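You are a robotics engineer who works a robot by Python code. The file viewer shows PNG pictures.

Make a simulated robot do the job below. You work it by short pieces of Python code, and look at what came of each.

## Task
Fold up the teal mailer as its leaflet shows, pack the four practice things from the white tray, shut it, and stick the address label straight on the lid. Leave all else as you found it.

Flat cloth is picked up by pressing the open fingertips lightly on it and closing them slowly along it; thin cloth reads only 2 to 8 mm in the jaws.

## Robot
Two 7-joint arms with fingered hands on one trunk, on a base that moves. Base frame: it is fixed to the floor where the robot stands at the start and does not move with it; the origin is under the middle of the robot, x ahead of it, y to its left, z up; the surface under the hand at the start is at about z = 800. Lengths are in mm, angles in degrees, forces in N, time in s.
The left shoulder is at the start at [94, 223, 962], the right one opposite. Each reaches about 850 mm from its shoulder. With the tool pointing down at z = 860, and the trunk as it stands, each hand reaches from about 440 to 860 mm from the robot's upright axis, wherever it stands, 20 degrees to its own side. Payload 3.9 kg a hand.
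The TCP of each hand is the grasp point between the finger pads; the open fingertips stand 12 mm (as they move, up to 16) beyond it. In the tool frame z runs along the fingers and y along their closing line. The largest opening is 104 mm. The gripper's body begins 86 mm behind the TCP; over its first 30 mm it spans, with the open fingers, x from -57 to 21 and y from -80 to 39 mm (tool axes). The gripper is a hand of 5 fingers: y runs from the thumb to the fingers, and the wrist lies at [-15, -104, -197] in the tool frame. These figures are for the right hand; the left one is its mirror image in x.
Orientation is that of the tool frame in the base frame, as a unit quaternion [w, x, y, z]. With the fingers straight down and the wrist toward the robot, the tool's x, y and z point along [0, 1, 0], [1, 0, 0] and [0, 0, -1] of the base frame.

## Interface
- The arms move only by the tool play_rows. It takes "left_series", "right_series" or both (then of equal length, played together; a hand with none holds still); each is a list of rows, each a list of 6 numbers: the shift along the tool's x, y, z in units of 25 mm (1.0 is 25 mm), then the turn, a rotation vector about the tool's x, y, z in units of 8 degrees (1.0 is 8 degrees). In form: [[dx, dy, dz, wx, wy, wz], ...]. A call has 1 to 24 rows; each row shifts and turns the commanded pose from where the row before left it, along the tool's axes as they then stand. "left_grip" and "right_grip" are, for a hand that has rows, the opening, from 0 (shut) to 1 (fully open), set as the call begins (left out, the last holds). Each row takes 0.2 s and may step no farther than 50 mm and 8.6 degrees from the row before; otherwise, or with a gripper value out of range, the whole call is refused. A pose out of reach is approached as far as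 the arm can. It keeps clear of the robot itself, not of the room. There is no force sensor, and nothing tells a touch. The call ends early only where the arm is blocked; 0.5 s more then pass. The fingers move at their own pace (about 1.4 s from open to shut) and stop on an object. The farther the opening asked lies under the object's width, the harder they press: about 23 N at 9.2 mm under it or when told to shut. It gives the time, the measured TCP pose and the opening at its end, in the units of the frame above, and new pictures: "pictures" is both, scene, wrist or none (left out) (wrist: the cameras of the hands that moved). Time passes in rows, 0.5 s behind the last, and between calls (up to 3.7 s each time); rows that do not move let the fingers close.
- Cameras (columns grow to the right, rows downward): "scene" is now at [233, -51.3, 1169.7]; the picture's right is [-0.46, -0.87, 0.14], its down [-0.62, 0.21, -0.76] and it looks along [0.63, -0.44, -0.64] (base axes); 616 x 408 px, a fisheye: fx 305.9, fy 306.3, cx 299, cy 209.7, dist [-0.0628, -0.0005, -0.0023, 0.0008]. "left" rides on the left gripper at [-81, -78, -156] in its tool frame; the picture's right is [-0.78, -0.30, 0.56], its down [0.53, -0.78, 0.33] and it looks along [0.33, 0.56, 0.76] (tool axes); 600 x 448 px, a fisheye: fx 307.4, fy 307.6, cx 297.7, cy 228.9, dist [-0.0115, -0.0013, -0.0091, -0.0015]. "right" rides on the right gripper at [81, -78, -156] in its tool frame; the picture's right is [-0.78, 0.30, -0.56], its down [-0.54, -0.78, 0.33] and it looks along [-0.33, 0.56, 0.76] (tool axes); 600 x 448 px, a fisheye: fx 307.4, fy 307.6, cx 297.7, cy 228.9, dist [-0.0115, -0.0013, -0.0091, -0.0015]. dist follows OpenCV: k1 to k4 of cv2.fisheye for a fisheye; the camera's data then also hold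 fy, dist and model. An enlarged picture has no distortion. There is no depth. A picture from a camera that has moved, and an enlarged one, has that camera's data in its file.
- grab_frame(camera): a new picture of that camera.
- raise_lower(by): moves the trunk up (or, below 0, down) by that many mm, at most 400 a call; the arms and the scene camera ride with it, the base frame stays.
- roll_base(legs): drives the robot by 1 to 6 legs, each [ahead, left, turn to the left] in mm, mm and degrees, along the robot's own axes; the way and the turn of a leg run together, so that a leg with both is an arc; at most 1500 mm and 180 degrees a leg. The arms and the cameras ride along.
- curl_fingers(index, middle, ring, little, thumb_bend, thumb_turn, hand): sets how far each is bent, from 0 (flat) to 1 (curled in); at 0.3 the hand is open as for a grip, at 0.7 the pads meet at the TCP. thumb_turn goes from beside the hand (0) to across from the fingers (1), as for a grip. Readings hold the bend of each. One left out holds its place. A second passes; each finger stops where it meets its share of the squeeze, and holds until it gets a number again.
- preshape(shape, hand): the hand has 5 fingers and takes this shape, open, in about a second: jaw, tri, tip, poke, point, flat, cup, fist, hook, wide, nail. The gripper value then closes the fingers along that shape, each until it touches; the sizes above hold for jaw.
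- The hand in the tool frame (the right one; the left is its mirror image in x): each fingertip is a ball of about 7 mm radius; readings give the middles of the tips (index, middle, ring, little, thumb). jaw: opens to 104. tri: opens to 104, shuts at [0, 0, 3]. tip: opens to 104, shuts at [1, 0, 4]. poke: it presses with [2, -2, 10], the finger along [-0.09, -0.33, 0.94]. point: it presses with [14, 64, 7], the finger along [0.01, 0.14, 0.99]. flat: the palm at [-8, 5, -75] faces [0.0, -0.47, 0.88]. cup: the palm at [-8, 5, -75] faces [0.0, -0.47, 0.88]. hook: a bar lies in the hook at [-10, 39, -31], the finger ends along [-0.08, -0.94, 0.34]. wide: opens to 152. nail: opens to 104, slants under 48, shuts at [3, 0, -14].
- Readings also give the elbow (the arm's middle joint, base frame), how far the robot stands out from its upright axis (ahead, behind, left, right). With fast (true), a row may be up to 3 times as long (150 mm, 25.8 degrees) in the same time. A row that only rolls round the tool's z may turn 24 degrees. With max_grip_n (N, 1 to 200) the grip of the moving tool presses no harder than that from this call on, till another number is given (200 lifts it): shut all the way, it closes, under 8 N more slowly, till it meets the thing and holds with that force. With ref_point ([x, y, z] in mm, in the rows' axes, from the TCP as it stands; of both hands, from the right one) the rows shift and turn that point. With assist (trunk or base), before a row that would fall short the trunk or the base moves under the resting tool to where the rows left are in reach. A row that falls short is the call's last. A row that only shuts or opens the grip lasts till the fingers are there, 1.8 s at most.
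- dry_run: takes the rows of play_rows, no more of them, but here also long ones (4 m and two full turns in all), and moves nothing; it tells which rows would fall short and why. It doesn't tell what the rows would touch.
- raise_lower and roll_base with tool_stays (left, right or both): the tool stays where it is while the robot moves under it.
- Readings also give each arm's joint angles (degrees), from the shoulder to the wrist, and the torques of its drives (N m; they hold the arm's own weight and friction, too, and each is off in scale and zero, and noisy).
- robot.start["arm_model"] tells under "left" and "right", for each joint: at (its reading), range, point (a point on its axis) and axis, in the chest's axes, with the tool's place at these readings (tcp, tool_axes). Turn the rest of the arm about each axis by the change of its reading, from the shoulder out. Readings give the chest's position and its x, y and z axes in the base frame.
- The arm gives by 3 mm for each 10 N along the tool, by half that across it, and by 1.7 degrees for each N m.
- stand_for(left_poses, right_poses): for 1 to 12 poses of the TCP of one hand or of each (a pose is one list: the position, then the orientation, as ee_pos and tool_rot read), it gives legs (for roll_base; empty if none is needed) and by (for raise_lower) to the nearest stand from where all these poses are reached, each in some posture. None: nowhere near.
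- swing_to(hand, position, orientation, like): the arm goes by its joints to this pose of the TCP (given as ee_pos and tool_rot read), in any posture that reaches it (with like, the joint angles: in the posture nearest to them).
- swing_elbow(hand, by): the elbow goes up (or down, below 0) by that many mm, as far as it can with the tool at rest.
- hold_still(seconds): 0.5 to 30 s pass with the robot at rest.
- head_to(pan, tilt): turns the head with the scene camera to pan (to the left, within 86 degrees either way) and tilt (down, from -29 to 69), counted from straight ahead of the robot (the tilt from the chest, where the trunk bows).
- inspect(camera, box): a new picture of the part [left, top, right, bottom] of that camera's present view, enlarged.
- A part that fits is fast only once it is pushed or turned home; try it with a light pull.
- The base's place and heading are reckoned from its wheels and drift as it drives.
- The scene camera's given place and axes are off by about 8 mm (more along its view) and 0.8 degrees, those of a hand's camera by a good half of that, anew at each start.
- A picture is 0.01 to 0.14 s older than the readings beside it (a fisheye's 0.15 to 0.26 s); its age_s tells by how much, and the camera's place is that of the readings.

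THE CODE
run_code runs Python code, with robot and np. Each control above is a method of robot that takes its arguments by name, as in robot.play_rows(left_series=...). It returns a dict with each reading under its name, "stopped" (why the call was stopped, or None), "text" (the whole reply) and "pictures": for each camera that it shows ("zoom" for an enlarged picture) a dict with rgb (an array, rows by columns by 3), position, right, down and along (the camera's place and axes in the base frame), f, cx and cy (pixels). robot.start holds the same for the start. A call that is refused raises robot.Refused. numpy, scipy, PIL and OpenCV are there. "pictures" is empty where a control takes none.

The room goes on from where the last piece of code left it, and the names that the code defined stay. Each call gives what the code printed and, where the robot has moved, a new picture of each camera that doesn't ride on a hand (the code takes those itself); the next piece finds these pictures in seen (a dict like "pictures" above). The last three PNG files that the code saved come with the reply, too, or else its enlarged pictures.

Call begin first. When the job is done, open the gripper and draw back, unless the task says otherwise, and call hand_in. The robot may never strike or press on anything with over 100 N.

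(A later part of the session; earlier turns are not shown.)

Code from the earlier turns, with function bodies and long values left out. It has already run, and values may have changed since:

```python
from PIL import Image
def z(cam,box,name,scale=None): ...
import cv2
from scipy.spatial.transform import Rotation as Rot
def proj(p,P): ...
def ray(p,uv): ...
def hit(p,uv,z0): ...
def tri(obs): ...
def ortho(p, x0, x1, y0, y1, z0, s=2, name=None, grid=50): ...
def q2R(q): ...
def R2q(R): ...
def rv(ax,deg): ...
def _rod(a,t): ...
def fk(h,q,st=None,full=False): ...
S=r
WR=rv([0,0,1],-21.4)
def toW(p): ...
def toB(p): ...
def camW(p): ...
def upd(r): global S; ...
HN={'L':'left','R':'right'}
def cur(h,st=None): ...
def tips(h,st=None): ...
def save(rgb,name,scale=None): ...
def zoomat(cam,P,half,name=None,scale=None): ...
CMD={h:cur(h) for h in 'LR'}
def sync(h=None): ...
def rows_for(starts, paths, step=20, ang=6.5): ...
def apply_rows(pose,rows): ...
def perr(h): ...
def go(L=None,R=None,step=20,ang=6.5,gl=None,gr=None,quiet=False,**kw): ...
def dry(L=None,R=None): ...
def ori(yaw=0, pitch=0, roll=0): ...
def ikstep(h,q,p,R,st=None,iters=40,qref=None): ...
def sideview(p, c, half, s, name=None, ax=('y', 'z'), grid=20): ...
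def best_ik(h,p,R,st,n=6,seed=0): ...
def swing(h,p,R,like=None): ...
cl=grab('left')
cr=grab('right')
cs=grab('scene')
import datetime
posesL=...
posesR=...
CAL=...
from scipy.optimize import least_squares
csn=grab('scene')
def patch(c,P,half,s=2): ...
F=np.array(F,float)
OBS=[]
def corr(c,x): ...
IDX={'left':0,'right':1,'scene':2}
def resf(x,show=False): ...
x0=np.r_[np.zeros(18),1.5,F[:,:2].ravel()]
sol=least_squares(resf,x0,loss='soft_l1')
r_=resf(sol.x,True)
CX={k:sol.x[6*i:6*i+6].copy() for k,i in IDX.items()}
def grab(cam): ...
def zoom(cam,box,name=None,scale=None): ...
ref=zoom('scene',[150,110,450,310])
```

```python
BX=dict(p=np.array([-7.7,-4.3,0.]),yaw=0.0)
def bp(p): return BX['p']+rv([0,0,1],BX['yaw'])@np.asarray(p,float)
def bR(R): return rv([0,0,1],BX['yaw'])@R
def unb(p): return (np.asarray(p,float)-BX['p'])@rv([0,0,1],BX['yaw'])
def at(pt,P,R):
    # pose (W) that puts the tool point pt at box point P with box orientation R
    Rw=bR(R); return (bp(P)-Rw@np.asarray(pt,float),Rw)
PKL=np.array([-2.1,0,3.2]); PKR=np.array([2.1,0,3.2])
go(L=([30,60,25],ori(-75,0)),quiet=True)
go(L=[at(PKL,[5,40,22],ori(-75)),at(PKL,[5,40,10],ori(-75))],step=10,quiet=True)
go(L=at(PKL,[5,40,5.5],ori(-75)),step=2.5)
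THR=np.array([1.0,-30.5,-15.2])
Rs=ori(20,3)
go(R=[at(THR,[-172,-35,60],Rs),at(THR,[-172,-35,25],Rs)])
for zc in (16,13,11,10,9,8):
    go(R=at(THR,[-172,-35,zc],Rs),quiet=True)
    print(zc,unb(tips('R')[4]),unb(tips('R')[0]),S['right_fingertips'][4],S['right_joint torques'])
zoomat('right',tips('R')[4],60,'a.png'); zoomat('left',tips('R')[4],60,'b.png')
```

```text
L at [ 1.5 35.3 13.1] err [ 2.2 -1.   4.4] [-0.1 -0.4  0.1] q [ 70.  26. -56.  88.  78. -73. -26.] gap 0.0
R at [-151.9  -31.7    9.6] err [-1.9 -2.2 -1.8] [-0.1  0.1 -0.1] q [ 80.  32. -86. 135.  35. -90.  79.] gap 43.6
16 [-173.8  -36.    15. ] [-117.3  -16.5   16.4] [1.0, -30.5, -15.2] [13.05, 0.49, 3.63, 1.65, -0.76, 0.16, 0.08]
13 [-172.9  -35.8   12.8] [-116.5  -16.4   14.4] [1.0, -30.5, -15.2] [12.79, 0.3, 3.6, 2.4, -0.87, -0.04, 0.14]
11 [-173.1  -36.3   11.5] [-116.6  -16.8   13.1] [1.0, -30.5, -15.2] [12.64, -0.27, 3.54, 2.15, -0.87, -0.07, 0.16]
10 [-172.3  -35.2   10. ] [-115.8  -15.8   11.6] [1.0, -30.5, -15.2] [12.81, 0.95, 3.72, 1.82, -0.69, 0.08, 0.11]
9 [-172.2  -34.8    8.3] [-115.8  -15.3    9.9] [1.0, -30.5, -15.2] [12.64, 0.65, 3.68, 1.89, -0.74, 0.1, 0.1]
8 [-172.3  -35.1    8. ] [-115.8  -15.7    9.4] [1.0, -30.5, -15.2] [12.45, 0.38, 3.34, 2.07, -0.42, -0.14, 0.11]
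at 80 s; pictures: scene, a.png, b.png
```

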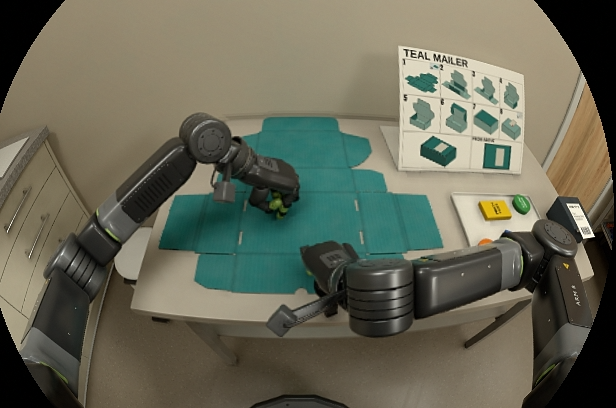

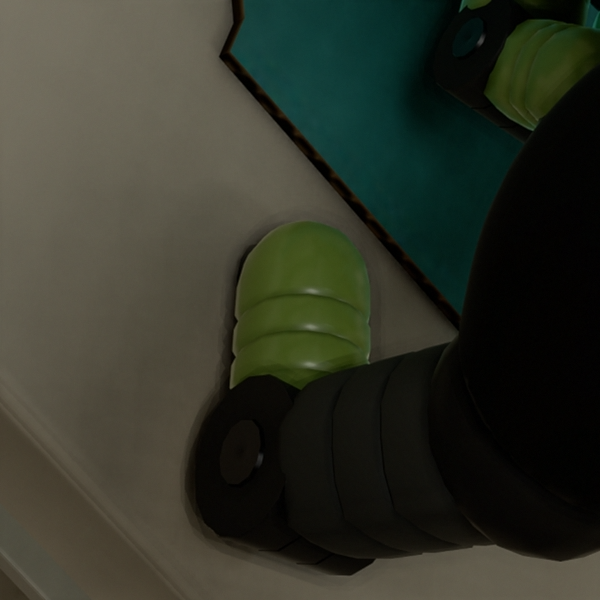

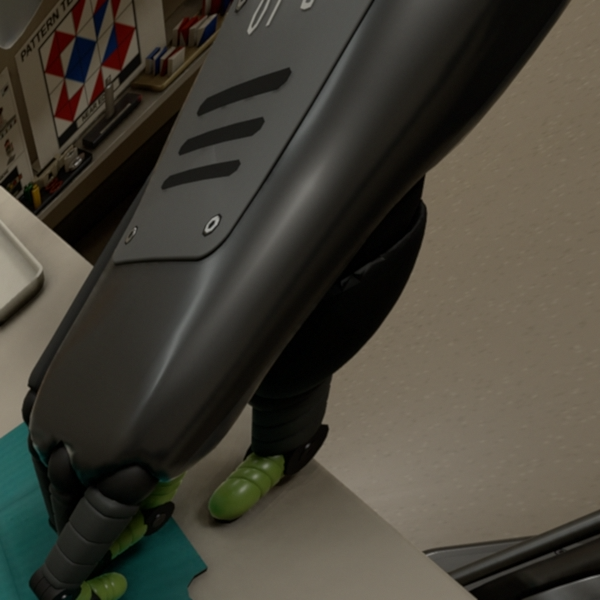

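```python
def tq(h,n=3):
    T=[]
    for i in range(n):
        upd(robot.hold_still(seconds=0.5)); T.append(S[HN[h]+'_joint torques'])
    return np.mean(T,0)
def wrench(h,dtau,P=None):
    # force at point P (W) that explains a change of the torques (force ON the hand)
    pc,Rc,pts,axs=fk(HN[h],S[HN[h]+'_joint angles'],S,True)
    Pb=pc if P is None else toB(P)
    J=np.cross(axs,(Pb-pts)/1000.)
    w=1/np.array([.3,.4,.2,.25,.12,.12,.05])
    f=np.linalg.lstsq(J*w[:,None],-np.asarray(dtau)*w,rcond=None)[0]
    return f@WR
t0=np.array([12.8,0.35,3.6,2.0,-0.79,0.04,0.12])
for zc in (7,6,5):
    go(R=at(THR,[-172,-35,zc],Rs),quiet=True)
    print(zc,unb(tips('R')[4]),unb(tips('R')[0]),S['right_fingertips'][4],S['right_fingertips'][0],S['right_joint torques'],wrench('R',np.array(S['right_joint torques'])-t0))
zoomat('left',tips('R')[4],50,'b.png')
```

```text
7 [-172.5  -35.1    7.8] [-116.1  -15.6    9.5] [1.0, -30.5, -15.2] [0.1, 29.2, -13.7] [11.57, 0.54, 2.56, 1.84, -0.09, 0.14, 0.11] [ 1.1 -0.3  3.1]
6 [-171.9  -36.4    8.9] [-115.4  -17.    10.7] [1.0, -30.5, -15.2] [0.1, 29.2, -13.7] [10.63, -0.29, 2.28, 1.62, 0.09, 0.13, 0.05] [ 1.1 -0.9  4.7]
5 [-171.4  -35.3    7.8] [-115.8  -15.1    9.9] [1.0, -30.5, -15.2] [1.2, 28.7, -13.7] [9.45, 0.44, 1.26, 1.83, 0.65, 0.09, 0.07] [ 2.6 -0.5  6.8]
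at 82 s; pictures: scene, b.png
```

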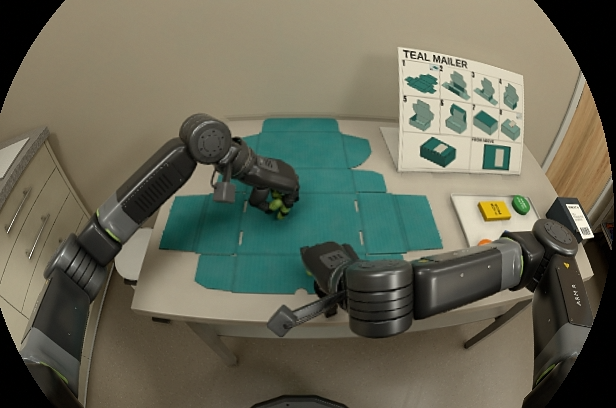

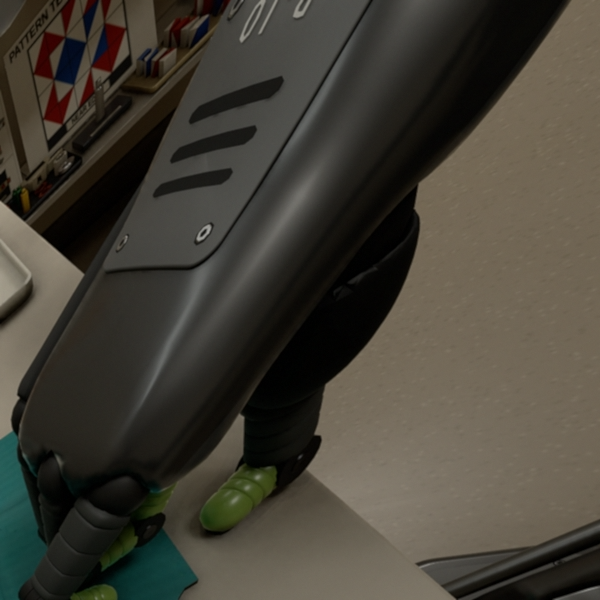

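```python
def fitres(h,dtau,P):
    pc,Rc,pts,axs=fk(HN[h],S[HN[h]+'_joint angles'],S,True)
    J=np.cross(axs,(toB(P)-pts)/1000.); w=1/np.array([.3,.4,.2,.25,.12,.12,.05])
    f,res,_,_=np.linalg.lstsq(J*w[:,None],-np.asarray(dtau)*w,rcond=None); return f@WR,res
t1=tq('R',4)
print('thumb',fitres('R',t1-t0,tips('R')[4]-[0,0,8]),'index',fitres('R',t1-t0,tips('R')[0]-[0,0,8]))
for pit in (5,7,10):
    Rs=ori(20,pit)
    go(R=at(THR,[-172,-35,12],Rs),quiet=True); ta=tq('R',3)
    go(R=at(THR,[-172,-35,5],Rs),step=3,quiet=True); tb=tq('R',3)
    print(pit,unb(tips('R')[4]),unb(tips('R')[0]),'thumb',fitres('R',tb-ta,tips('R')[4]-[0,0,8]),'index',fitres('R',tb-ta,tips('R')[0]-[0,0,8]))
zoomat('left',tips('R')[4],40,'b.png')
```

```text
thumb (array([2.3, 0.4, 6.3]), array([13.7])) index (array([ 1.3, -0.1,  6. ]), array([5.8]))
5 [-173.4  -35.6    8.4] [-117.2  -14.5   12.3] thumb (array([-1.4, -0.7,  5.6]), array([2.7])) index (array([-2.1, -1.1,  5. ]), array([2.4]))
7 [-172.4  -36.1    8.5] [-116.9  -14.6   14.7] thumb (array([ 0.5, -0.6,  5.3]), array([3.5])) index (array([-0.2, -1. ,  4.9]), array([1.9]))
10 [-172.4  -34.1    7.2] [-117.7  -14.7   17.3] thumb (array([-0.6,  1.1,  5.8]), array([7.4])) index (array([-1.1,  0.9,  5.2]), array([2.4]))
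at 98 s; pictures: scene, b.png
```

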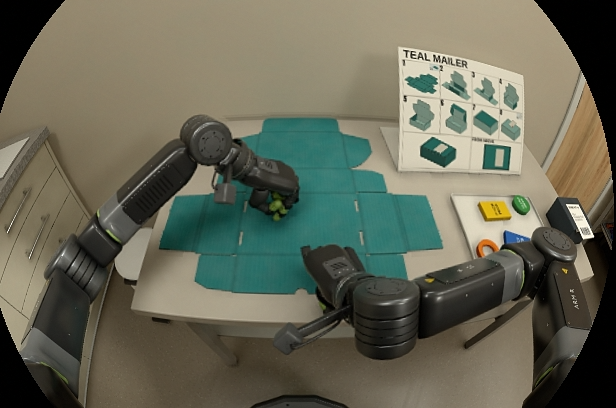

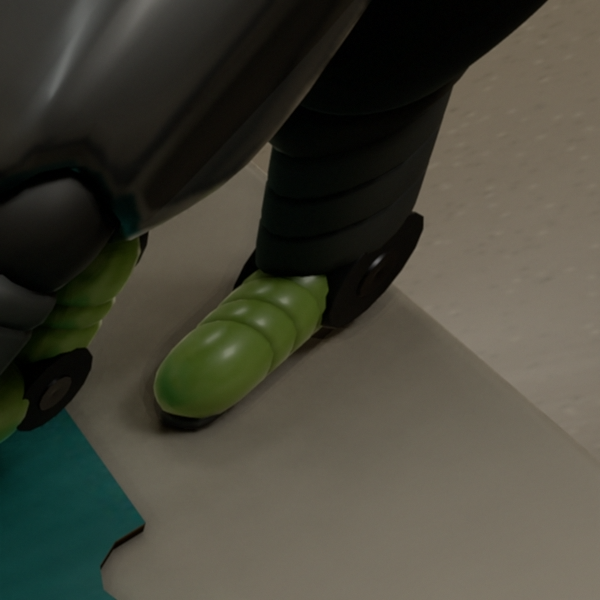

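```python
Rs=ori(20,6)
go(R=at(THR,[-172,-35,6.5],Rs),quiet=True); ta=tq('R',3)
ims=[]
for x in (-163,-159,-156):
    go(R=at(THR,[x,-35,6.5],Rs),step=2.5,quiet=True)
    print(x,unb(tips('R')[4]),wrench('R',tq('R',2)-ta,tips('R')[4]),S['right_fingertips'][4])
    ims.append(np.vstack([zoomat('left',tips('R')[4],30)['rgb'],zoomat('right',tips('R')[4],45)['rgb']]))
save(np.hstack(ims),'a.png',0.9)
```

```text
-163 [-165.   -34.8    7.3] [-1.2  0.9 -0.7] [1.3, -30.0, -14.3]
-159 [-160.8  -34.9    7.2] [-4.1 -0.2  1.7] [1.3, -30.0, -14.3]
-156 [-158.4  -34.8    7.7] [-4.6 -1.1 -0.1] [1.3, -30.0, -14.3]
at 106 s; pictures: scene, a.png
```

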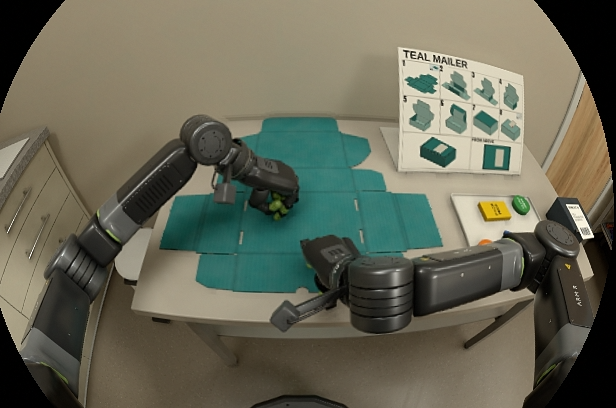

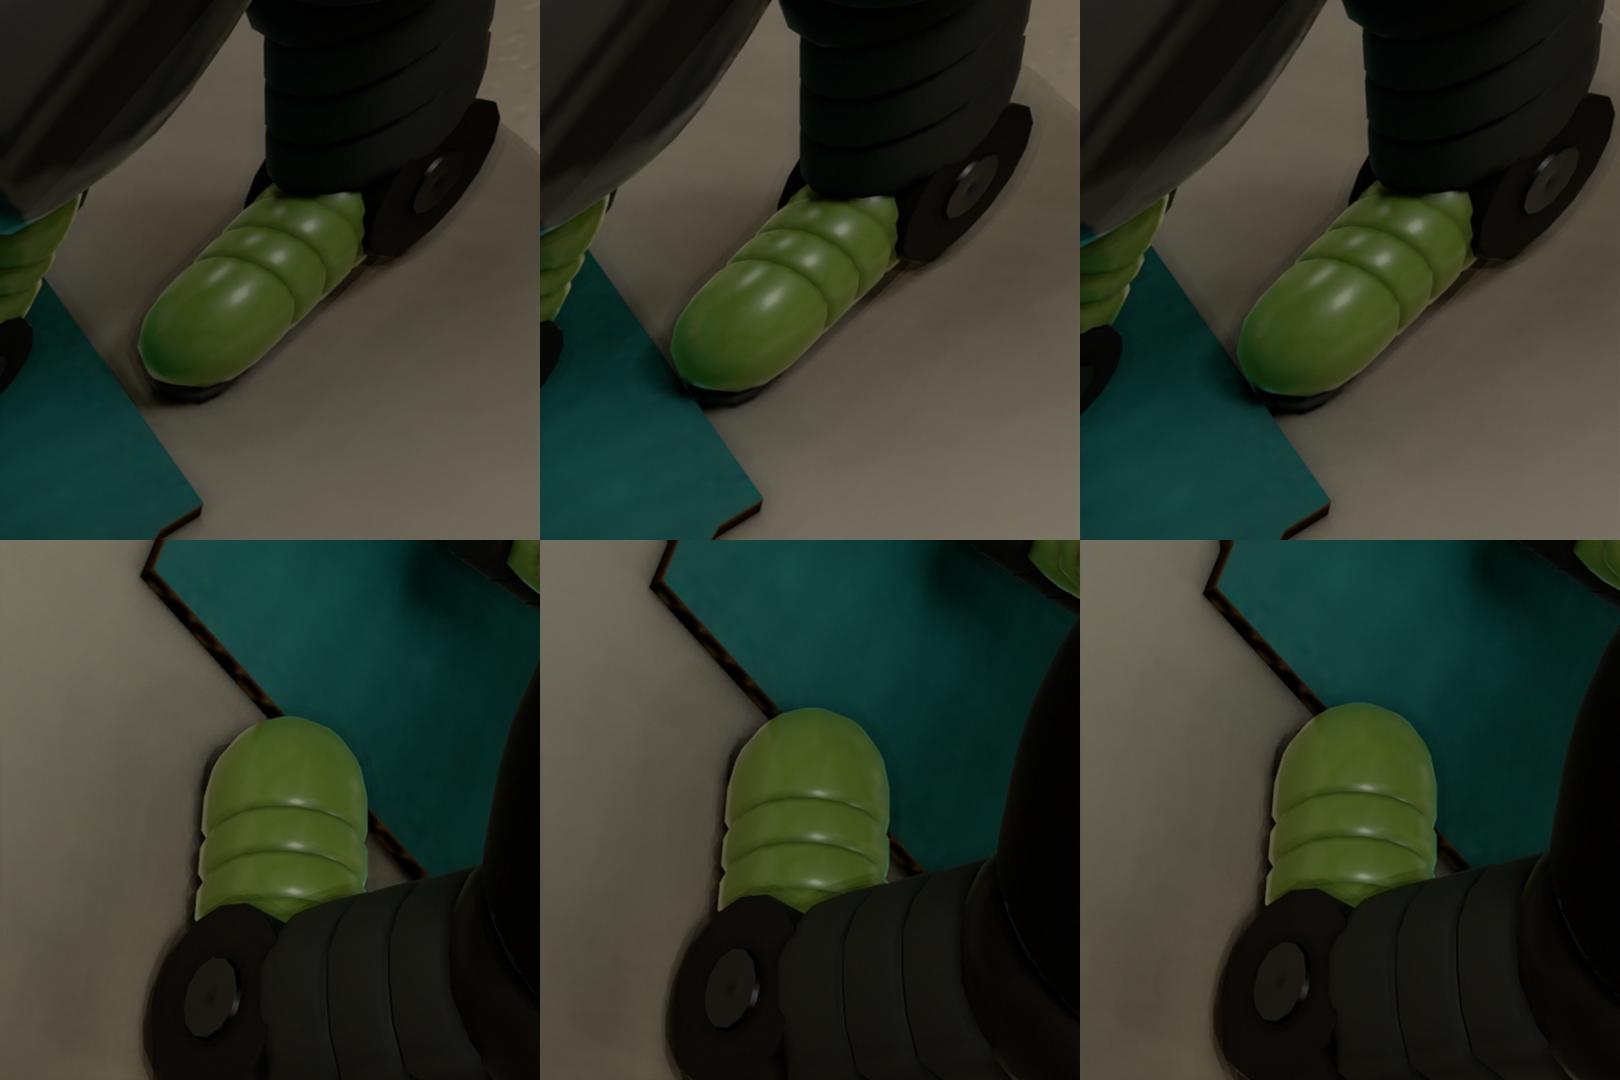

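```python
hx=-77+2
def thumb_arc(th,rad,pit,y=-35,yaw=20):
    # notch point on the arc about the front crease
    R=rv([0,1,0],-(pit-6))@ori(yaw,6)
    notch_w0=np.array([5.0,0,-6.0])
    P=np.array([hx-rad*np.cos(np.radians(th)),y,1.5+rad*np.sin(np.radians(th))])
    return at(THR,P-rv([0,1,0],-(pit-6))@notch_w0,R)
print(thumb_arc(0,76,6)[0],CMD['R'][0])
go(R=[thumb_arc(t,76,6+t*0.5) for t in (3,6,9,12)],step=5)
print(unb(tips('R')[4]),wrench('R',tq('R',2)-ta,tips('R')[4]))
save(np.hstack([zoomat('left',tips('R')[4],80)['rgb'],zoomat('right',tips('R')[4],80)['rgb']]),'a.png')
```

```text
[-133.4  -29.3   -4.4] [-133.4  -29.3   -5.4]
R at [-132.3  -30.9   15. ] err [-1.1 -1.6  0.9] [ 0.1 -0.  -0.1] q [ 79.  33. -90. 137.  22. -89.  80.] gap 43.6
[-154.1  -36.3   22.6] [-1.3 -0.5 -2.8]
at 108 s; pictures: scene, a.png
```

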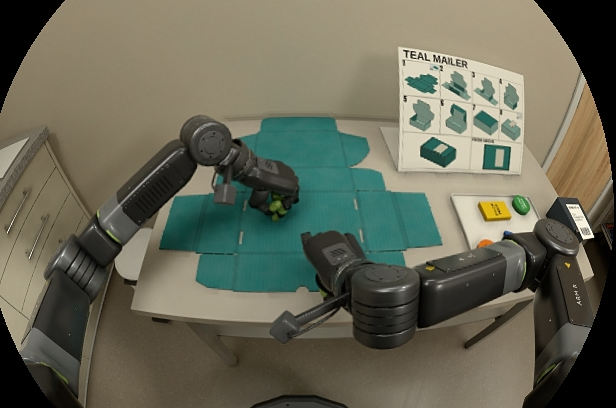

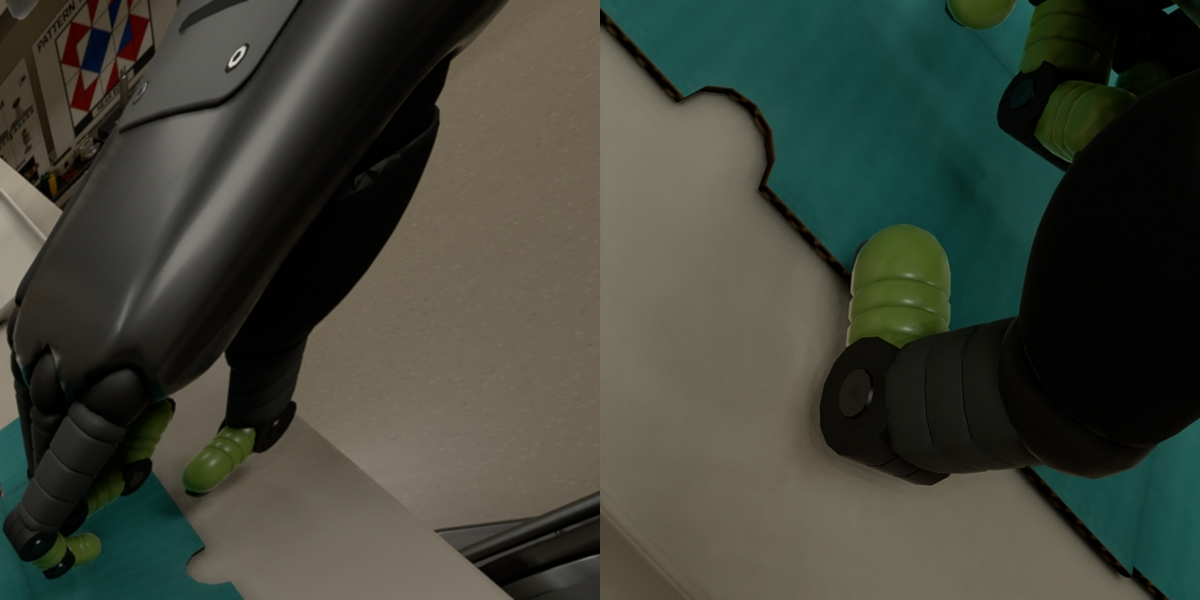

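```python
go(R=(bp([-150,-60,110]),ori(60,0)))
go(R=[CMD['R']]*4,gr=0.15); print(S['right_fingertips'],S['right_bend'])
r=upd(robot.curl_fingers(index=1.0,middle=1.0,ring=1.0,little=1.0,hand='right')); print(S['right_fingertips'],S['right_bend'])
upd(robot.hold_still(seconds=0.6)); print(S['right_fingertips'],S['right_bend'])
def toolview(c,h,xplane=0,name=None,s=3,yr=(-130,120),zr=(-190,30)):
    p,R=cur(h); ys=np.arange(yr[0],yr[1],1/s); zs=np.arange(zr[0],zr[1],1/s)
    Z,Y=np.meshgrid(zs,ys,indexing='ij'); P=np.stack([np.full_like(Y,xplane),Y,Z],-1)@R.T+p
    uv=proj(c,P).astype(np.float32); im=np.ascontiguousarray(cv2.remap(c['rgb'],uv[...,0],uv[...,1],cv2.INTER_CUBIC))
    ov=im.copy()
    for y in range(-200,200,20):
        u=int((y-yr[0])*s); cv2.line(ov,(u,0),(u,2000),(255,0,0),1); cv2.putText(im,str(y),(u+1,12),0,0.4,(255,0,0),1)
    for zz in range(-200,200,20):
        v=int((zz-zr[0])*s); cv2.line(ov,(0,v),(2000,v),(255,0,0),1); cv2.putText(im,str(zz),(1,v-2),0,0.4,(255,0,0),1)
    im=cv2.addWeighted(im,0.75,ov,0.25,0)
    if name: save(im,name)
    return im
go(R=(bp([-60,-60,230]),ori(90,0,0)))
go(R=(bp([-60,-60,230]),rv([0,1,0],35)@ori(90,0,0)))
c=zoomat('scene',CMD['R'][0]+CMD['R'][1]@[0,-20,-70],110)
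toolview(c,'R',0,'a.png')
```

```text
R at [-158.3  -64.9  110.7] err [-0.6 -0.6  0.7] [-0.1 -0.1  0.1] q [ 98.  49. -80. 132.  81. -63.  25.] gap 43.6
R at [-158.6  -64.6  110.4] err [-0.9 -0.3  0.4] [-0.1 -0.1  0.1] q [ 98.  49. -80. 132.  81. -63.  25.] gap 16.7
[[3.4, 14.8, -14.6], [-8.8, -2.9, -47.0], [-25.0, -6.8, -55.4], [-36.5, -7.9, -62.4], [2.0, -16.1, -15.1]] [0.73, 0.93, 0.95, 0.96, 0.5, 1.0]
[[5.7, -8.3, -33.0], [-10.7, -6.5, -57.6], [-24.4, -11.0, -63.5], [-36.1, -9.2, -67.0], [2.0, -16.1, -15.1]] [0.87, 1.0, 1.0, 1.0, 0.5, 1.0]
[[4.2, -12.1, -47.7], [-10.7, -6.5, -57.6], [-24.4, -11.0, -63.5], [-36.1, -9.2, -67.0], [2.0, -16.1, -15.1]] [0.94, 1.0, 1.0, 1.0, 0.5, 1.0]
R at [-67.8 -65.  231.2] err [-0.1 -0.7  1.2] [ 0.  -0.2 -0.1] q [105.  36. -70.  93. 115. -81. -28.] gap 28.8
R at [-67.6 -64.9 229.6] err [ 0.1 -0.6 -0.4] [ 0.2 -0.3 -0. ] q [ 102.   24.  -72.   64.  134. -100.  -25.] gap 28.8
at 118 s; pictures: scene, a.png
```

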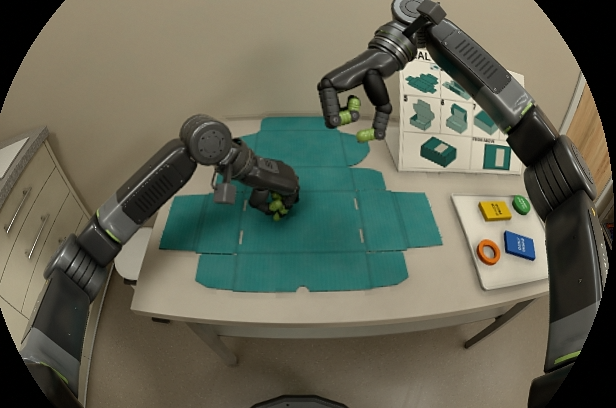

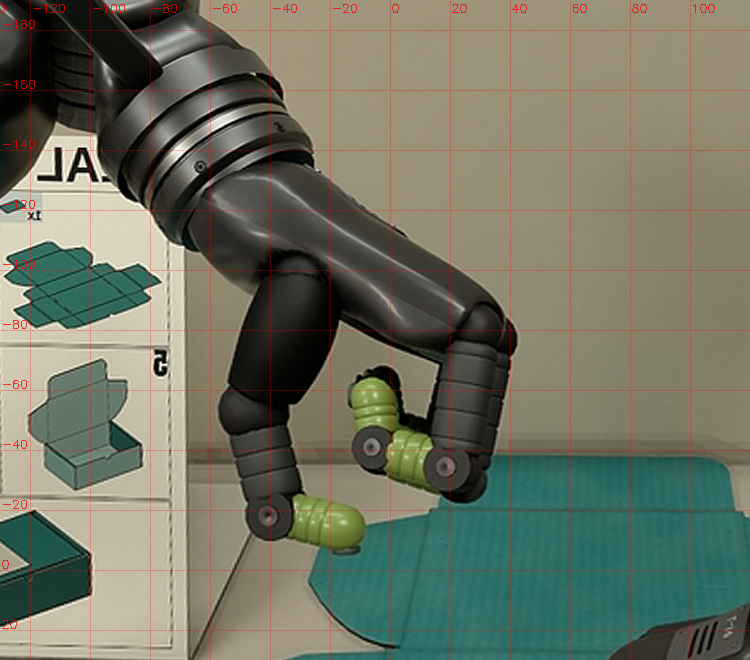

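```python
A0=dict(F=0,B=0,eFL=0,eFR=0,eBL=0,eBR=0,SL=0,SR=0,TL=0,TR=0,IL=0,IR=0,lid=0,tuck=0,dL=0,dR=0)
ANG=dict(A0)
DIM=dict(a=77,b=118,bs=120.5,hf=77.5,hb=79.5,hs=78.5,st=7,hi=75.5,ld=150.5,lw=110,tk=73,tw=106,df=68,el=72)
def hinge(T,pt,ax,deg):
    R=rv(ax,deg); M=np.eye(4); M[:3,:3]=R; M[:3,3]=np.asarray(pt,float)-R@np.asarray(pt,float); return T@M
def panels(A=None,frames=False):
    A={**ANG,**(A or {})}; d=DIM; a,b,bs=d['a'],d['b'],d['bs']; zc=1.5; out={}; Ts={}
    def put(n,T,pts):
        P=np.array([[x,y,zc,1] for x,y in pts])@T.T; out[n]=P[:,:3]; Ts[n]=T
    I=np.eye(4); put('base',I,[(-a,-bs),(a,-bs),(a,bs),(-a,bs)])
    for n,sx,hh in(('F',-1,d['hf']),('B',1,d['hb'])):
        T=hinge(I,[sx*a,0,zc],[0,-sx,0],A[n]); put(n,T,[(sx*a,-b),(sx*(a+hh),-b),(sx*(a+hh),b),(sx*a,b)])
        for m,sy in(('L',1),('R',-1)):
            Te=hinge(T,[0,sy*b,zc],[sy,0,0],A['e'+n+m])
            put('e'+n+m,Te,[(sx*(a+3),sy*b),(sx*(a+3),sy*(b+d['el'])),(sx*(a+60),sy*(b+d['el'])),(sx*(a+73),sy*(b+47)),(sx*(a+76),sy*b)])
    for m,sy in(('L',1),('R',-1)):
        y1=bs+d['hs']; y2=y1+d['st']; y3=y2+d['hi']
        T=hinge(I,[0,sy*bs,zc],[sy,0,0],A['S'+m]); put('S'+m,T,[(-78,sy*bs),(-78,sy*y1),(78,sy*y1),(78,sy*bs)])
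        T=hinge(T,[0,sy*y1,zc],[sy,0,0],A['T'+m]); put('T'+m,T,[(-74.5,sy*y1),(-74.5,sy*y2),(74.5,sy*y2),(74.5,sy*y1)])
        T=hinge(T,[0,sy*y2,zc],[sy,0,0],A['I'+m]); put('I'+m,T,[(-74.5,sy*y2),(-71,sy*y3),(71,sy*y3),(74.5,sy*y2)])
    x1=a+d['hb']; x2=x1+d['ld']; lw=d['lw']
    T=hinge(Ts['B'],[x1,0,zc],[0,-1,0],A['lid']); put('lid',T,[(x1,-lw),(x2,-lw),(x2,lw),(x1,lw)])
    tw=d['tw']; x3=x2+d['tk']
    put('tuck',hinge(T,[x2,0,zc],[0,-1,0],A['tuck']),[(x2,-tw),(x3-20,-tw),(x3-6,-tw+6),(x3,-tw+20),(x3,tw-20),(x3-6,tw-6),(x3-20,tw),(x2,tw)])
    for m,sy in(('L',1),('R',-1)):
        put('d'+m,hinge(T,[0,sy*lw,zc],[sy,0,0],A['d'+m]),[(x1+2,sy*lw),(x1+6,sy*(lw+18)),(x1+22,sy*(lw+39)),(x1+64,sy*(lw+68)),(x1+119,sy*(lw+68)),(x2-7,sy*lw)])
    return Ts if frames else out
def overlay(c,A=None,name=None,scale=1.5,only=None):
    im=np.ascontiguousarray(np.array(Image.fromarray(c['rgb']).resize((int(c['rgb'].shape[1]*scale),int(c['rgb'].shape[0]*scale)),Image.LANCZOS)))
    for n,P in panels(A).items():
        if only and n not in only: continue
        P=np.array([bp(p) for p in P]); Q=np.vstack([np.linspace(P[i],P[(i+1)%len(P)],8) for i in range(len(P))])
        uv=(proj(c,Q)+0.5)*scale-0.5
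        cv2.polylines(im,[np.round(uv*16).astype(np.int32)],False,(255,60,60),1,cv2.LINE_AA,4)
    if name: save(im,name)
    return im
BX0=dict(p=BX['p'].copy(),yaw=0.0); ref0=ref
FB=np.array([[x,sy*y,1.5] for sy in(1,-1) for x,y in[(40,115),(-40,115),(-140,185),(-78,195),(78,195),(140,185),(-71,281),(71,281),(156,118),(270,178)]]+[[-150,0,1.5]])
def locate(c,sel=None,win=16,thr=0.8):
    A_=[];B_=[]
    for i,P in enumerate(FB):
        if sel is not None and not sel(P): continue
        T=patch(ref0,BX0['p']+P,20); Pw=bp(P)
        s=2; half=20+win; g=np.arange(int(2*half*s)+1)/s
        X,Y=np.meshgrid(P[0]+half-g,P[1]+half-g,indexing='ij')
        Wp=np.stack([X,Y,np.full_like(X,P[2])],-1)@rv([0,0,1],BX['yaw']).T+BX['p']
        uv=proj(c,Wp).astype(np.float32); im=cv2.remap(c['rgb'],uv[...,0],uv[...,1],cv2.INTER_CUBIC).astype(np.float32); I=im[...,0]/(im[...,1]+im[...,2]+10)*2
        res=cv2.matchTemplate(I,T,cv2.TM_CCOEFF_NORMED); _,mx,_,(cx_,cy_)=cv2.minMaxLoc(res)
        if mx>thr and 0<cx_<res.shape[1]-1 and 0<cy_<res.shape[0]-1:
            A_.append(P[:2]); B_.append(bp(P+[win-cy_/2,win-cx_/2,0])[:2])
    A_=np.array(A_);B_=np.array(B_)
    f=lambda x:(A_@rv([0,0,1],x[2])[:2,:2].T+x[:2]-B_).ravel()
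    so=least_squares(f,[BX['p'][0],BX['p'][1],BX['yaw']],loss='cauchy')
    BX['p']=np.array([so.x[0],so.x[1],0]); BX['yaw']=so.x[2]
    print('box',so.x,'n',len(A_),'res',np.median(np.abs(f(so.x))).round(2))
go(R=(bp([-100,-160,200]),ori(60,0)),L=at(PKL,[5,40,60],ori(-75)))
go(L=(bp([0,200,180]),ori(-70,0)))
c=zoom('scene',[150,110,450,310]); locate(c); overlay(c,name='a.png',scale=2)
THR=np.array([2.0,-16.1,-15.1])
for yaw in (0,15,30):
    print(yaw,dry(R=[at(THR,[-165,30,60],ori(yaw,0)),at(THR,[-165,30,8],ori(yaw,-15))]).split('\n')[0])
    print(ikstep('R',S['right_joint angles'],*at(THR,[-165,30,8],ori(yaw,-15))))
```

```text
L at [ 1.2 37.7 64.4] err [1.9 1.5 1.2] [ 0.  -0.1  0.2] q [ 74.  26. -54.  89.  80. -78. -22.] gap 0.0
R at [-107.4 -165.5  200.7] err [ 0.3 -1.2  0.7] [ 0.2 -0.1  0.1] q [105.  60. -72. 117. 104. -72.  -1.] gap 28.8
L at [ -6.6 197.8 180.8] err [1.1 2.1 0.8] [-0.2 -0.3 -0.4] q [ 82.  43. -44.  90.  95. -92. -27.] gap 0.0
box [-3.3 -4.   0.8] n 21 res 0.17
0 every row is in reach
(array([ 96.2,  15.8, -99.5, 116.8,  61.8, -86.5, 103. ]), np.float64(1.7053025658242404e-13), np.float64(1.0638669160862077e-14), array([-165.8, -290.7,  251.7]))
15 every row is in reach
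(array([ 94. ,  17.9, -97.3, 117. ,  60.2, -82.3,  86.6]), np.float64(2.5579538487363607e-13), np.float64(3.3004352551615037e-14), array([-169.4, -302.6,  240.3]))
30 every row is in reach
(array([ 91.8,  19.6, -95. , 116.6,  60.6, -77.9,  69.6]), np.float64(1.7053025658242404e-13), np.float64(1.5980733605807836e-14), array([-173.1, -311.9,  229.7]))
at 122 s; pictures: scene, a.png
```

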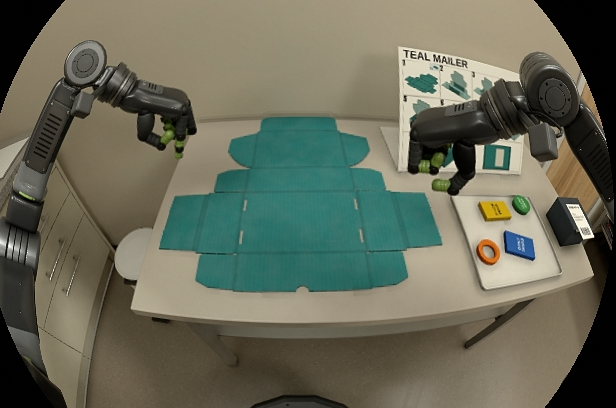

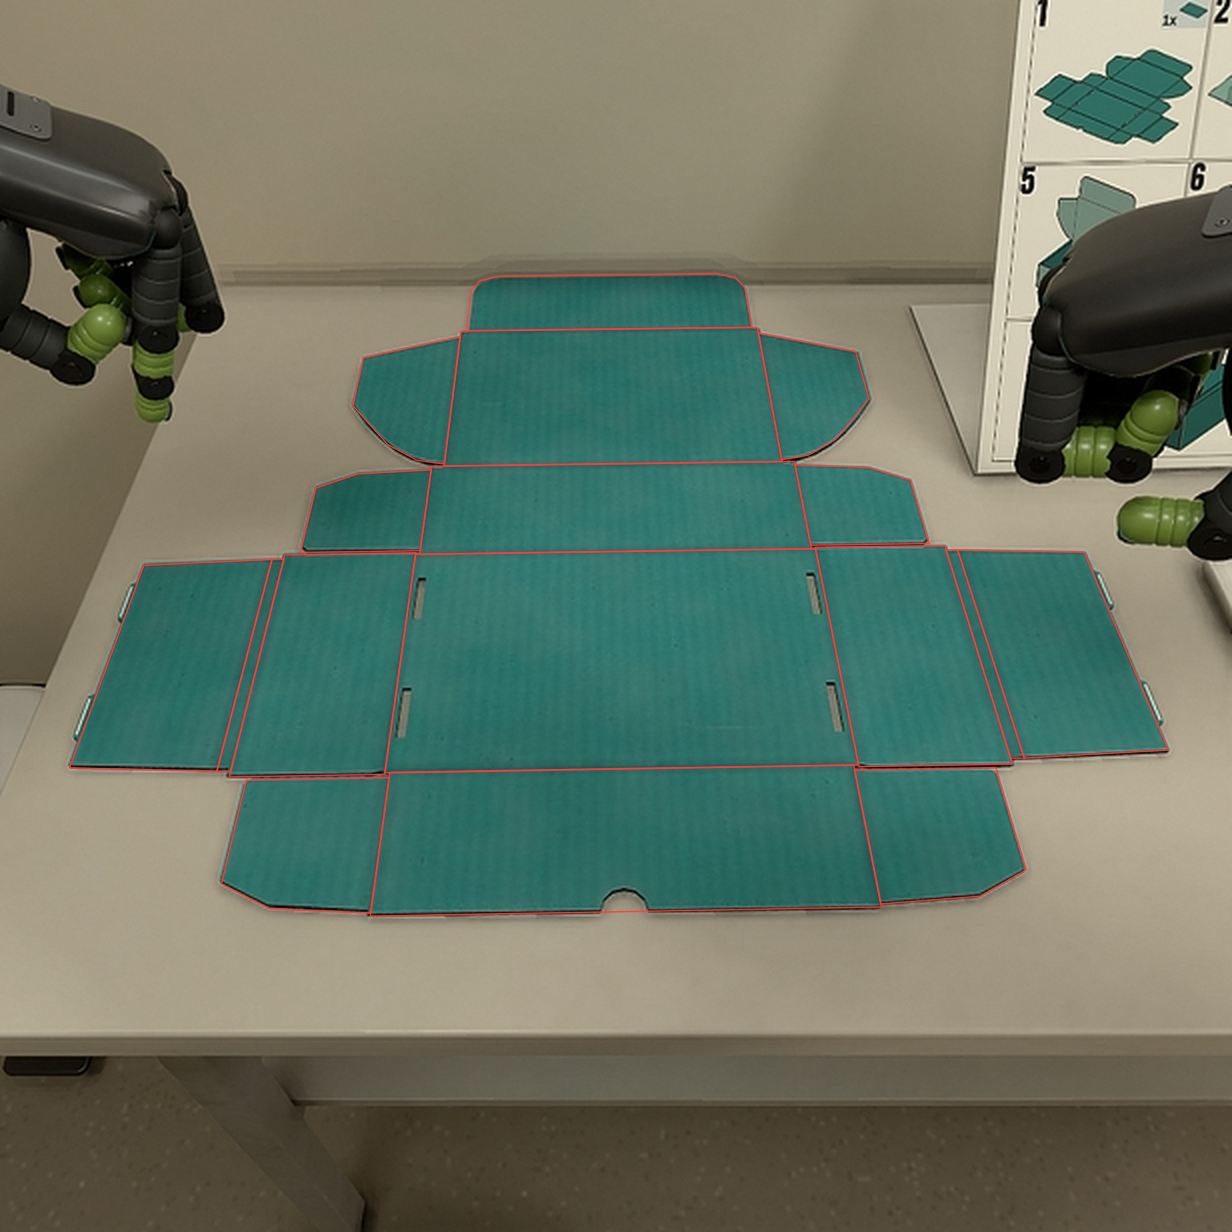

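```python
MCP=np.array([[7,28,-82],[-10,32,-79],[-27,29,-81],[-43,20,-86.]])
def finger_chain(m,tip,Ls=(47,27,19),cpl=0.75):
    d=tip-m; best=None; D=np.hypot(d[1],d[2])
    for b in np.radians(np.arange(0,111,1.)):
        v=Ls[0]+Ls[1]*np.exp(1j*b)+Ls[2]*np.exp(1j*b*(1+cpl)); e=abs(abs(v)-D)
        if best is None or e<best[0]: best=(e,b,v)
    _,b,v=best; a0=np.angle(d[1]+1j*d[2])-np.angle(v); s=D/abs(v)
    c1=Ls[0]*np.exp(1j*a0)*s; c2=c1+Ls[1]*np.exp(1j*(a0+b))*s
    return [m,m+[d[0]*.5,c1.real,c1.imag],m+[d[0]*.8,c2.real,c2.imag],tip]
def hand_spheres(h,ft=None,nail=False):
    ft=np.array(S[HN[h]+'_fingertips'] if ft is None else ft,float)
    if h=='L': ft=ft*[-1,1,1]
    out=[]
    def cap(a,b,r1,r2,n):
        a=np.array(a,float);b=np.array(b,float);k=max(2,int(np.linalg.norm(b-a)/6)+1)
        for t in np.linspace(0,1,k): out.append((a+(b-a)*t,r1+(r2-r1)*t,n))
    for i,n in enumerate(('index','middle','ring','little')):
        ch=finger_chain(MCP[i],ft[i],(47,27,19) if i<3 else (42,23,17))
        cap(ch[0],ch[1],10,8.5,n+'1');cap(ch[1],ch[2],8.5,7.5,n+'2');cap(ch[2],ch[3],7.5,7.2,n+'3')
    tb=np.array([5,-32,-95.]); t=ft[4]
    if nail:
        ip=t+[0,-25,-3.5]; mc=np.array([3,-48-max(0,-t[1]-16)*0.35,-53.])
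    else:
        d=t-tb; D=np.linalg.norm(d); u=d/D; out_=np.array([0.2,-1,0.3]); out_=out_-u*(out_@u); out_/=np.linalg.norm(out_)
        bul=np.sqrt(max(0,104**2-D**2))/2*0.8
        mc=tb+d*0.42+out_*bul; ip=tb+d*0.78+out_*bul*0.75
    cap(tb,mc,17,12,'thumb1');cap(mc,ip,11,9,'thumb2');cap(ip,t,9,8,'thumb3')
    for x,y in((6,24),(-15,27),(-40,17)): cap([-15+(x+15)*0.6,-50,-122],[x,y,-85],21,14,'palm')
    cap([-15,-85,-172],[-15,-62,-141],36,34,'flange')
    cap([-15,-104,-197],[-15,-104,-197],52,52,'wrist')
    cap([86,-86,-167],[86,-86,-167],27,27,'cam'); cap([20,-90,-175],[86,-86,-167],12,12,'camarm')
    P=np.array([o[0] for o in out]); 
    if h=='L': P=P*[-1,1,1]
    return P,np.array([o[1] for o in out]),np.array([o[2] for o in out])
def dist_poly(Q,P):
    n=np.cross(P[1]-P[0],P[2]-P[1]); n/=np.linalg.norm(n)
    dn=(Q-P[0])@n; inside=np.ones(len(Q),bool); de=np.full(len(Q),1e9)
    for i in range(len(P)):
        a_,b_=P[i],P[(i+1)%len(P)]; e=b_-a_
        inside&=(np.cross(e,Q-a_)@n)>=0
        t=np.clip((Q-a_)@e/(e@e),0,1); de=np.minimum(de,np.linalg.norm(Q-a_-t[:,None]*e,axis=1))
    return np.where(inside,np.abs(dn),de)
def clear(h,pose,A=None,hs=None,other=None,lim=12,skip=()):
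    P,rad,nm=hs or hand_spheres(h); Qw=P@pose[1].T+pose[0]; Q=(Qw-BX['p'])@rv([0,0,1],BX['yaw']); res=[]
    for n,poly in panels(A).items():
        if n in skip: continue
        d=dist_poly(Q,poly)-rad-1.5
        for k in set(nm[d<lim]): res.append((round(float(d[nm==k].min())),str(k),n))
    d=Q[:,2]-rad
    if d.min()<lim: res.append((round(float(d.min())),str(nm[d.argmin()]),'table'))
    if other is not None:
        (P2,r2,n2),po=other; Q2=P2@po[1].T+po[0]
        D=np.linalg.norm(Qw[:,None]-Q2[None],axis=2)-rad[:,None]-r2[None]; i,j=np.unravel_index(D.argmin(),D.shape)
        if D.min()<lim+15: res.append((round(float(D.min())),str(nm[i]),'OTHER '+str(n2[j])))
    return sorted(res)
upd(robot.preshape(shape='tri',hand='left')); go(L=[CMD['L']]*3,gl=0.8); print(S['left_fingertips'])
hsL=hand_spheres('L'); hsR=hand_spheres('R',nail=True)
HOLD=at([0,0,3],[35,15,10],ori(-85))
def thumb_arc(th,rad,pit,y=-30,yaw=10,p0=-15):
    Rr=rv([0,1,0],-(pit-p0)); R=Rr@ori(yaw,p0)
    P=np.array([-77-rad*np.cos(np.radians(th)),y,1.5+rad*np.sin(np.radians(th))])
    return at(THR,P-Rr@np.array([3.0,0,-7.0]),R)
for th,pit in((0,-15),(20,0),(45,15),(90,30),(130,40)):
    print(th,clear('R',thumb_arc(th,77,pit),dict(F=th),hsR,(hsL,HOLD)))
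print(dry(L=HOLD))
```

```text
L at [ -6.5 197.7 180.7] err [1.2 2.  0.7] [-0.2 -0.3 -0.4] q [ 82.  43. -44.  90.  95. -92. -27.] gap 82.0
[[-9.2, 47.5, 4.3], [9.3, 47.6, 3.8], [24.8, -7.4, -55.5], [35.9, -8.2, -61.5], [-0.1, -49.7, 3.0]]
0 [(-2, 'thumb3', 'F'), (0, 'thumb3', 'table'), (4, 'middle1', 'F'), (4, 'middle2', 'F'), (5, 'index1', 'F'), (5, 'index2', 'F'), (8, 'ring1', 'F'), (8, 'ring2', 'F')]
20 [(-2, 'thumb3', 'F')]
45 [(-2, 'thumb3', 'F')]
90 [(-2, 'thumb3', 'F')]
130 [(-3, 'thumb3', 'F'), (4, 'thumb2', 'F'), (26, 'index1', 'OTHER palm')]
every row is in reach
left fingertips at the last pose, as now bent (base frame): [[785.0, -3.0, 810.0], [802.0, -8.0, 810.0], [832.0, 41.0, 869.0], [843.0, 39.0, 876.0], [820.0, 88.0, 811.0]]
at 125 s; pictures: scene
```

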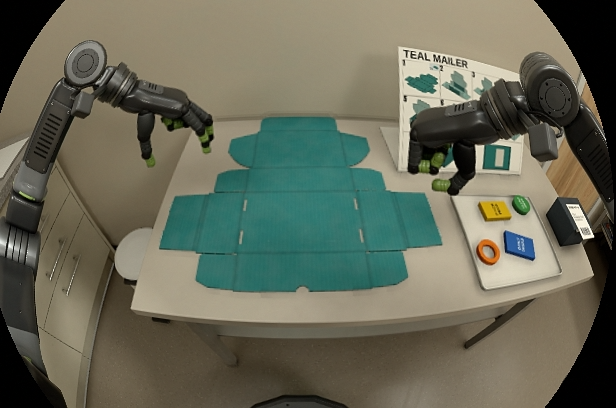

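```python
def press(h,pose_fn,z0,F,zmin,dz=1.5,P=None):
    go(**{h:pose_fn(z0)},step=8,quiet=True); t0=tq(h,2); zc=z0
    while zc>zmin:
        zc-=dz; go(**{h:pose_fn(zc)},quiet=True)
        f=wrench(h,np.array(S[HN[h]+'_joint torques'])-t0,P() if P else None)
        if f[2]>F: break
    print(h,'pressed at',zc,'F',f,'tips',np.array([unb(t) for t in tips(h)])[[0,1,4]].round(1).tolist()); return zc,t0
go(L=at([0,0,3],[35,15,50],ori(-85)))
zl,tl0=press('L',lambda z_:at([0,0,3],[35,15,z_],ori(-85)),16,12,0)
Rs=ori(10,-14)
go(R=[at(THR,[-170,-30,80],ori(15,0)),at(THR,[-170,-30,30],Rs)])
zr,tr0=press('R',lambda z_:at(THR,[-170,-30,z_],Rs),14,3.5,2,dz=1)
save(np.hstack([zoomat('left',tips('R')[4],60)['rgb'],zoomat('right',tips('R')[4],60)['rgb']]),'a.png')
```

```text
L at [33.2 11.3 54.5] err [ 1.7 -0.2  1.5] [ 0.1 -0.2 -0.2] q [ 77.  18. -55.  73.  84. -80. -39.] gap 81.7
L pressed at 4.0 F [-0.   0.  13.7] tips [[31.1, -33.1, 10.6], [47.6, -30.8, 10.9], [32.5, 64.6, 9.6]]
R at [-161.5  -35.8   11.7] err [-0.7  0.3  0.2] [ 0.1 -0.   0.1] q [ 92.  29. -92. 126.  60. -88.  87.] gap 28.8
R pressed at 7 F [ 0.1 -1.   4.1] tips [[-150.4, -25.0, 46.3], [-149.3, -40.6, 47.3], [-170.6, -31.8, 8.7]]
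at 145 s; pictures: scene, a.png
```

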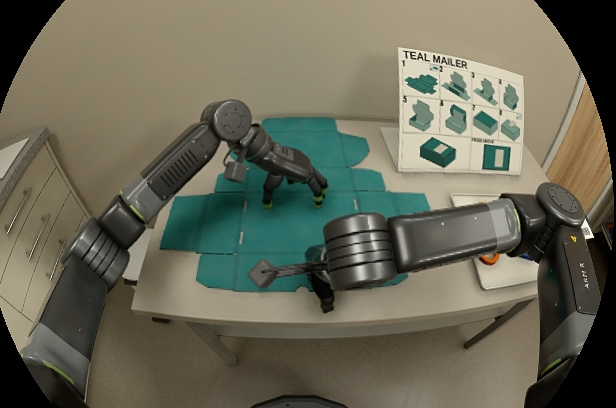

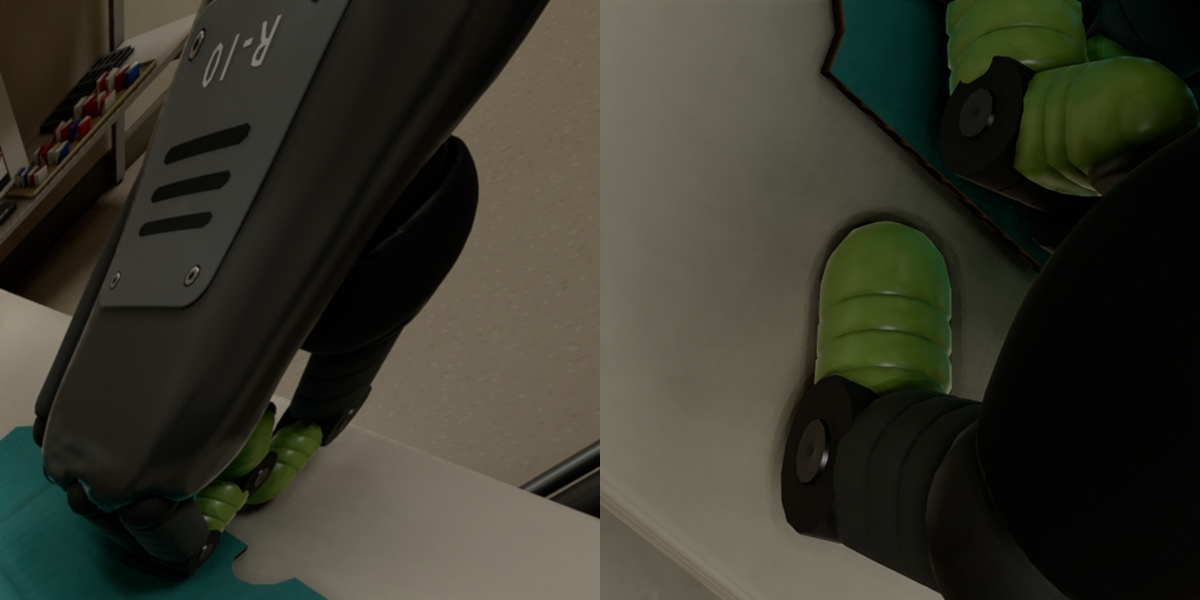

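```python
ims=[]
for x in (-164,-161,-159,-157,-155):
    go(R=at(THR,[x,-30,7],Rs),step=2.5,quiet=True)
    f=wrench('R',tq('R',2)-tr0,tips('R')[4])
    print(x,unb(tips('R')[4]),f,S['right_fingertips'][4],unb(tips('L')[0]))
    if x>-160: ims.append(zoomat('right',tips('R')[4],45)['rgb'])
    if f[0]<-7: break
save(np.hstack(ims),'a.png')
```

```text
-164 [-164.7  -31.2    8.9] [-0.7 -0.5  2.9] [2.4, -16.3, -15.3] [ 31.2 -33.2  10.2]
-161 [-162.6  -31.4    8.7] [-0.9 -0.6  2.8] [2.4, -16.3, -15.3] [ 31.2 -33.2  10.2]
-159 [-160.   -30.9    8.2] [-0.8 -0.3  1.9] [2.4, -16.3, -15.3] [ 31.2 -33.2  10.2]
-157 [-160.   -31.1    7. ] [-2.1 -0.7  2.6] [2.6, -16.6, -13.9] [ 31.2 -33.2  10.2]
-155 [-158.7  -29.7    8.4] [-5.  -1.   4.7] [3.6, -15.8, -14.5] [ 31.1 -33.1  10.2]
at 153 s; pictures: scene, a.png
```

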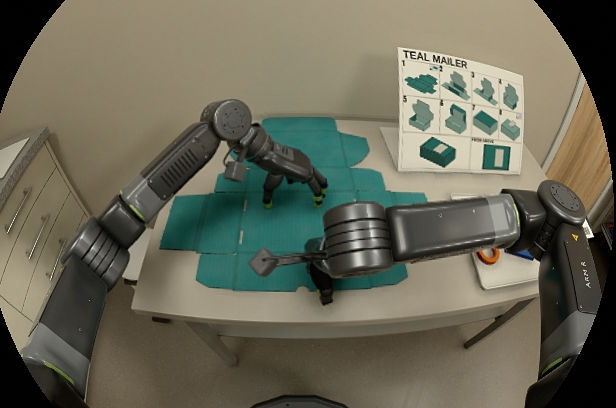

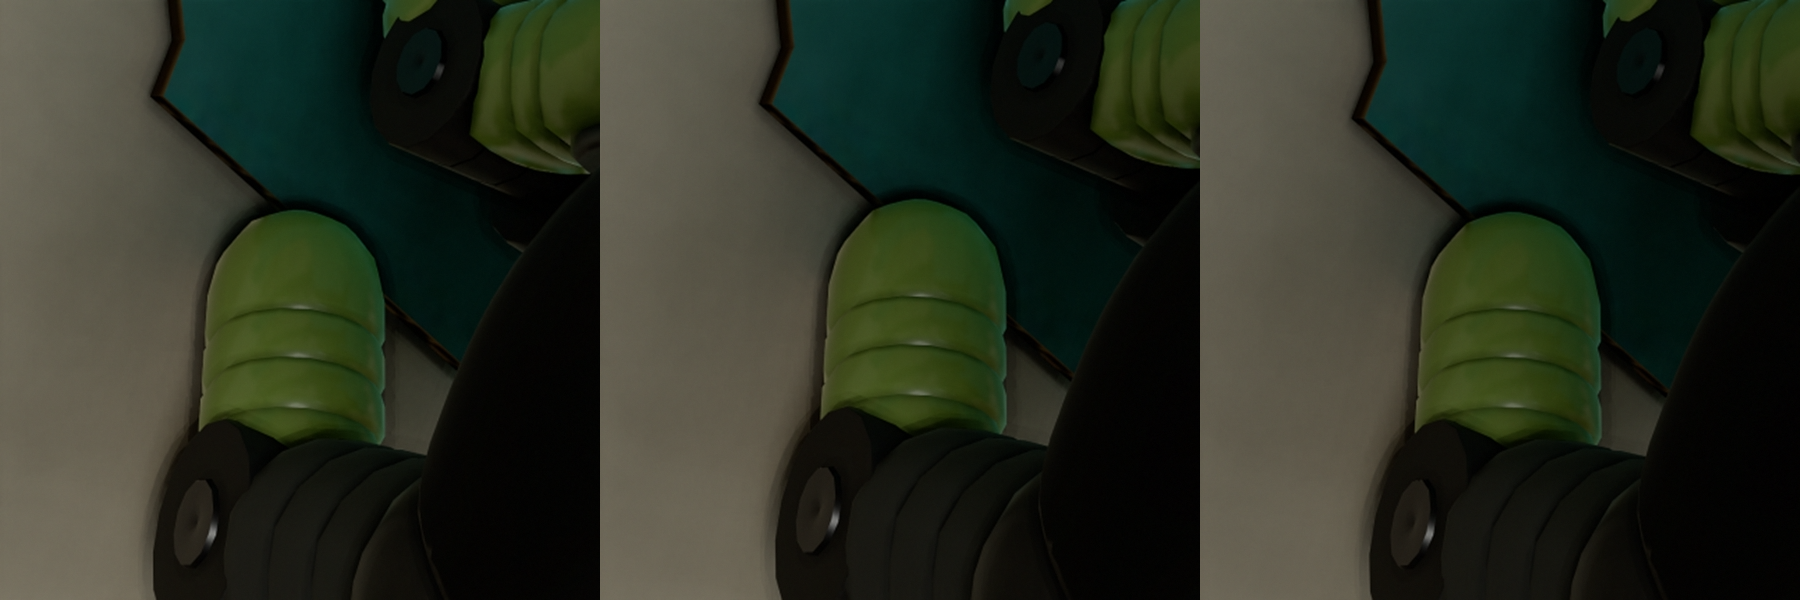

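```python
def ta_(th,rad,pit): return thumb_arc(th,rad,pit,p0=-14)
ims=[]
for th,rad,pit in((-1,73.5,-5),(-0.5,73.5,5),(2,73.5,10),(6,73.5,14)):
    go(R=ta_(th,rad,pit),step=2.5,ang=3,quiet=True)
    f=wrench('R',tq('R',1)-tr0,tips('R')[4])
    print(th,unb(tips('R')[4]),f,S['right_fingertips'][4],unb(tips('L')[0]))
    ims.append(np.vstack([zoomat('left',tips('R')[4],40)['rgb'],zoomat('right',tips('R')[4],55)['rgb']]))
save(np.hstack(ims),'a.png',0.75)
```

```text
-1 [-158.7  -29.3    7.8] [-6.8 -1.   5.2] [3.6, -15.8, -14.5] [ 31.  -33.   10.2]
-0.5 [-160.3  -28.8    7.1] [-6.5 -1.3  5.9] [3.6, -15.8, -14.5] [ 31.4 -33.1  10.2]
2 [-160.7  -30.3    6.8] [-5.5 -0.2  2.7] [3.4, -17.7, -13.6] [ 31.5 -33.   10.2]
6 [-161.3  -31.3   10.1] [-3.   0.7 -0.8] [3.4, -17.7, -13.6] [ 31.8 -33.   10.2]
at 159 s; pictures: scene, a.png
```

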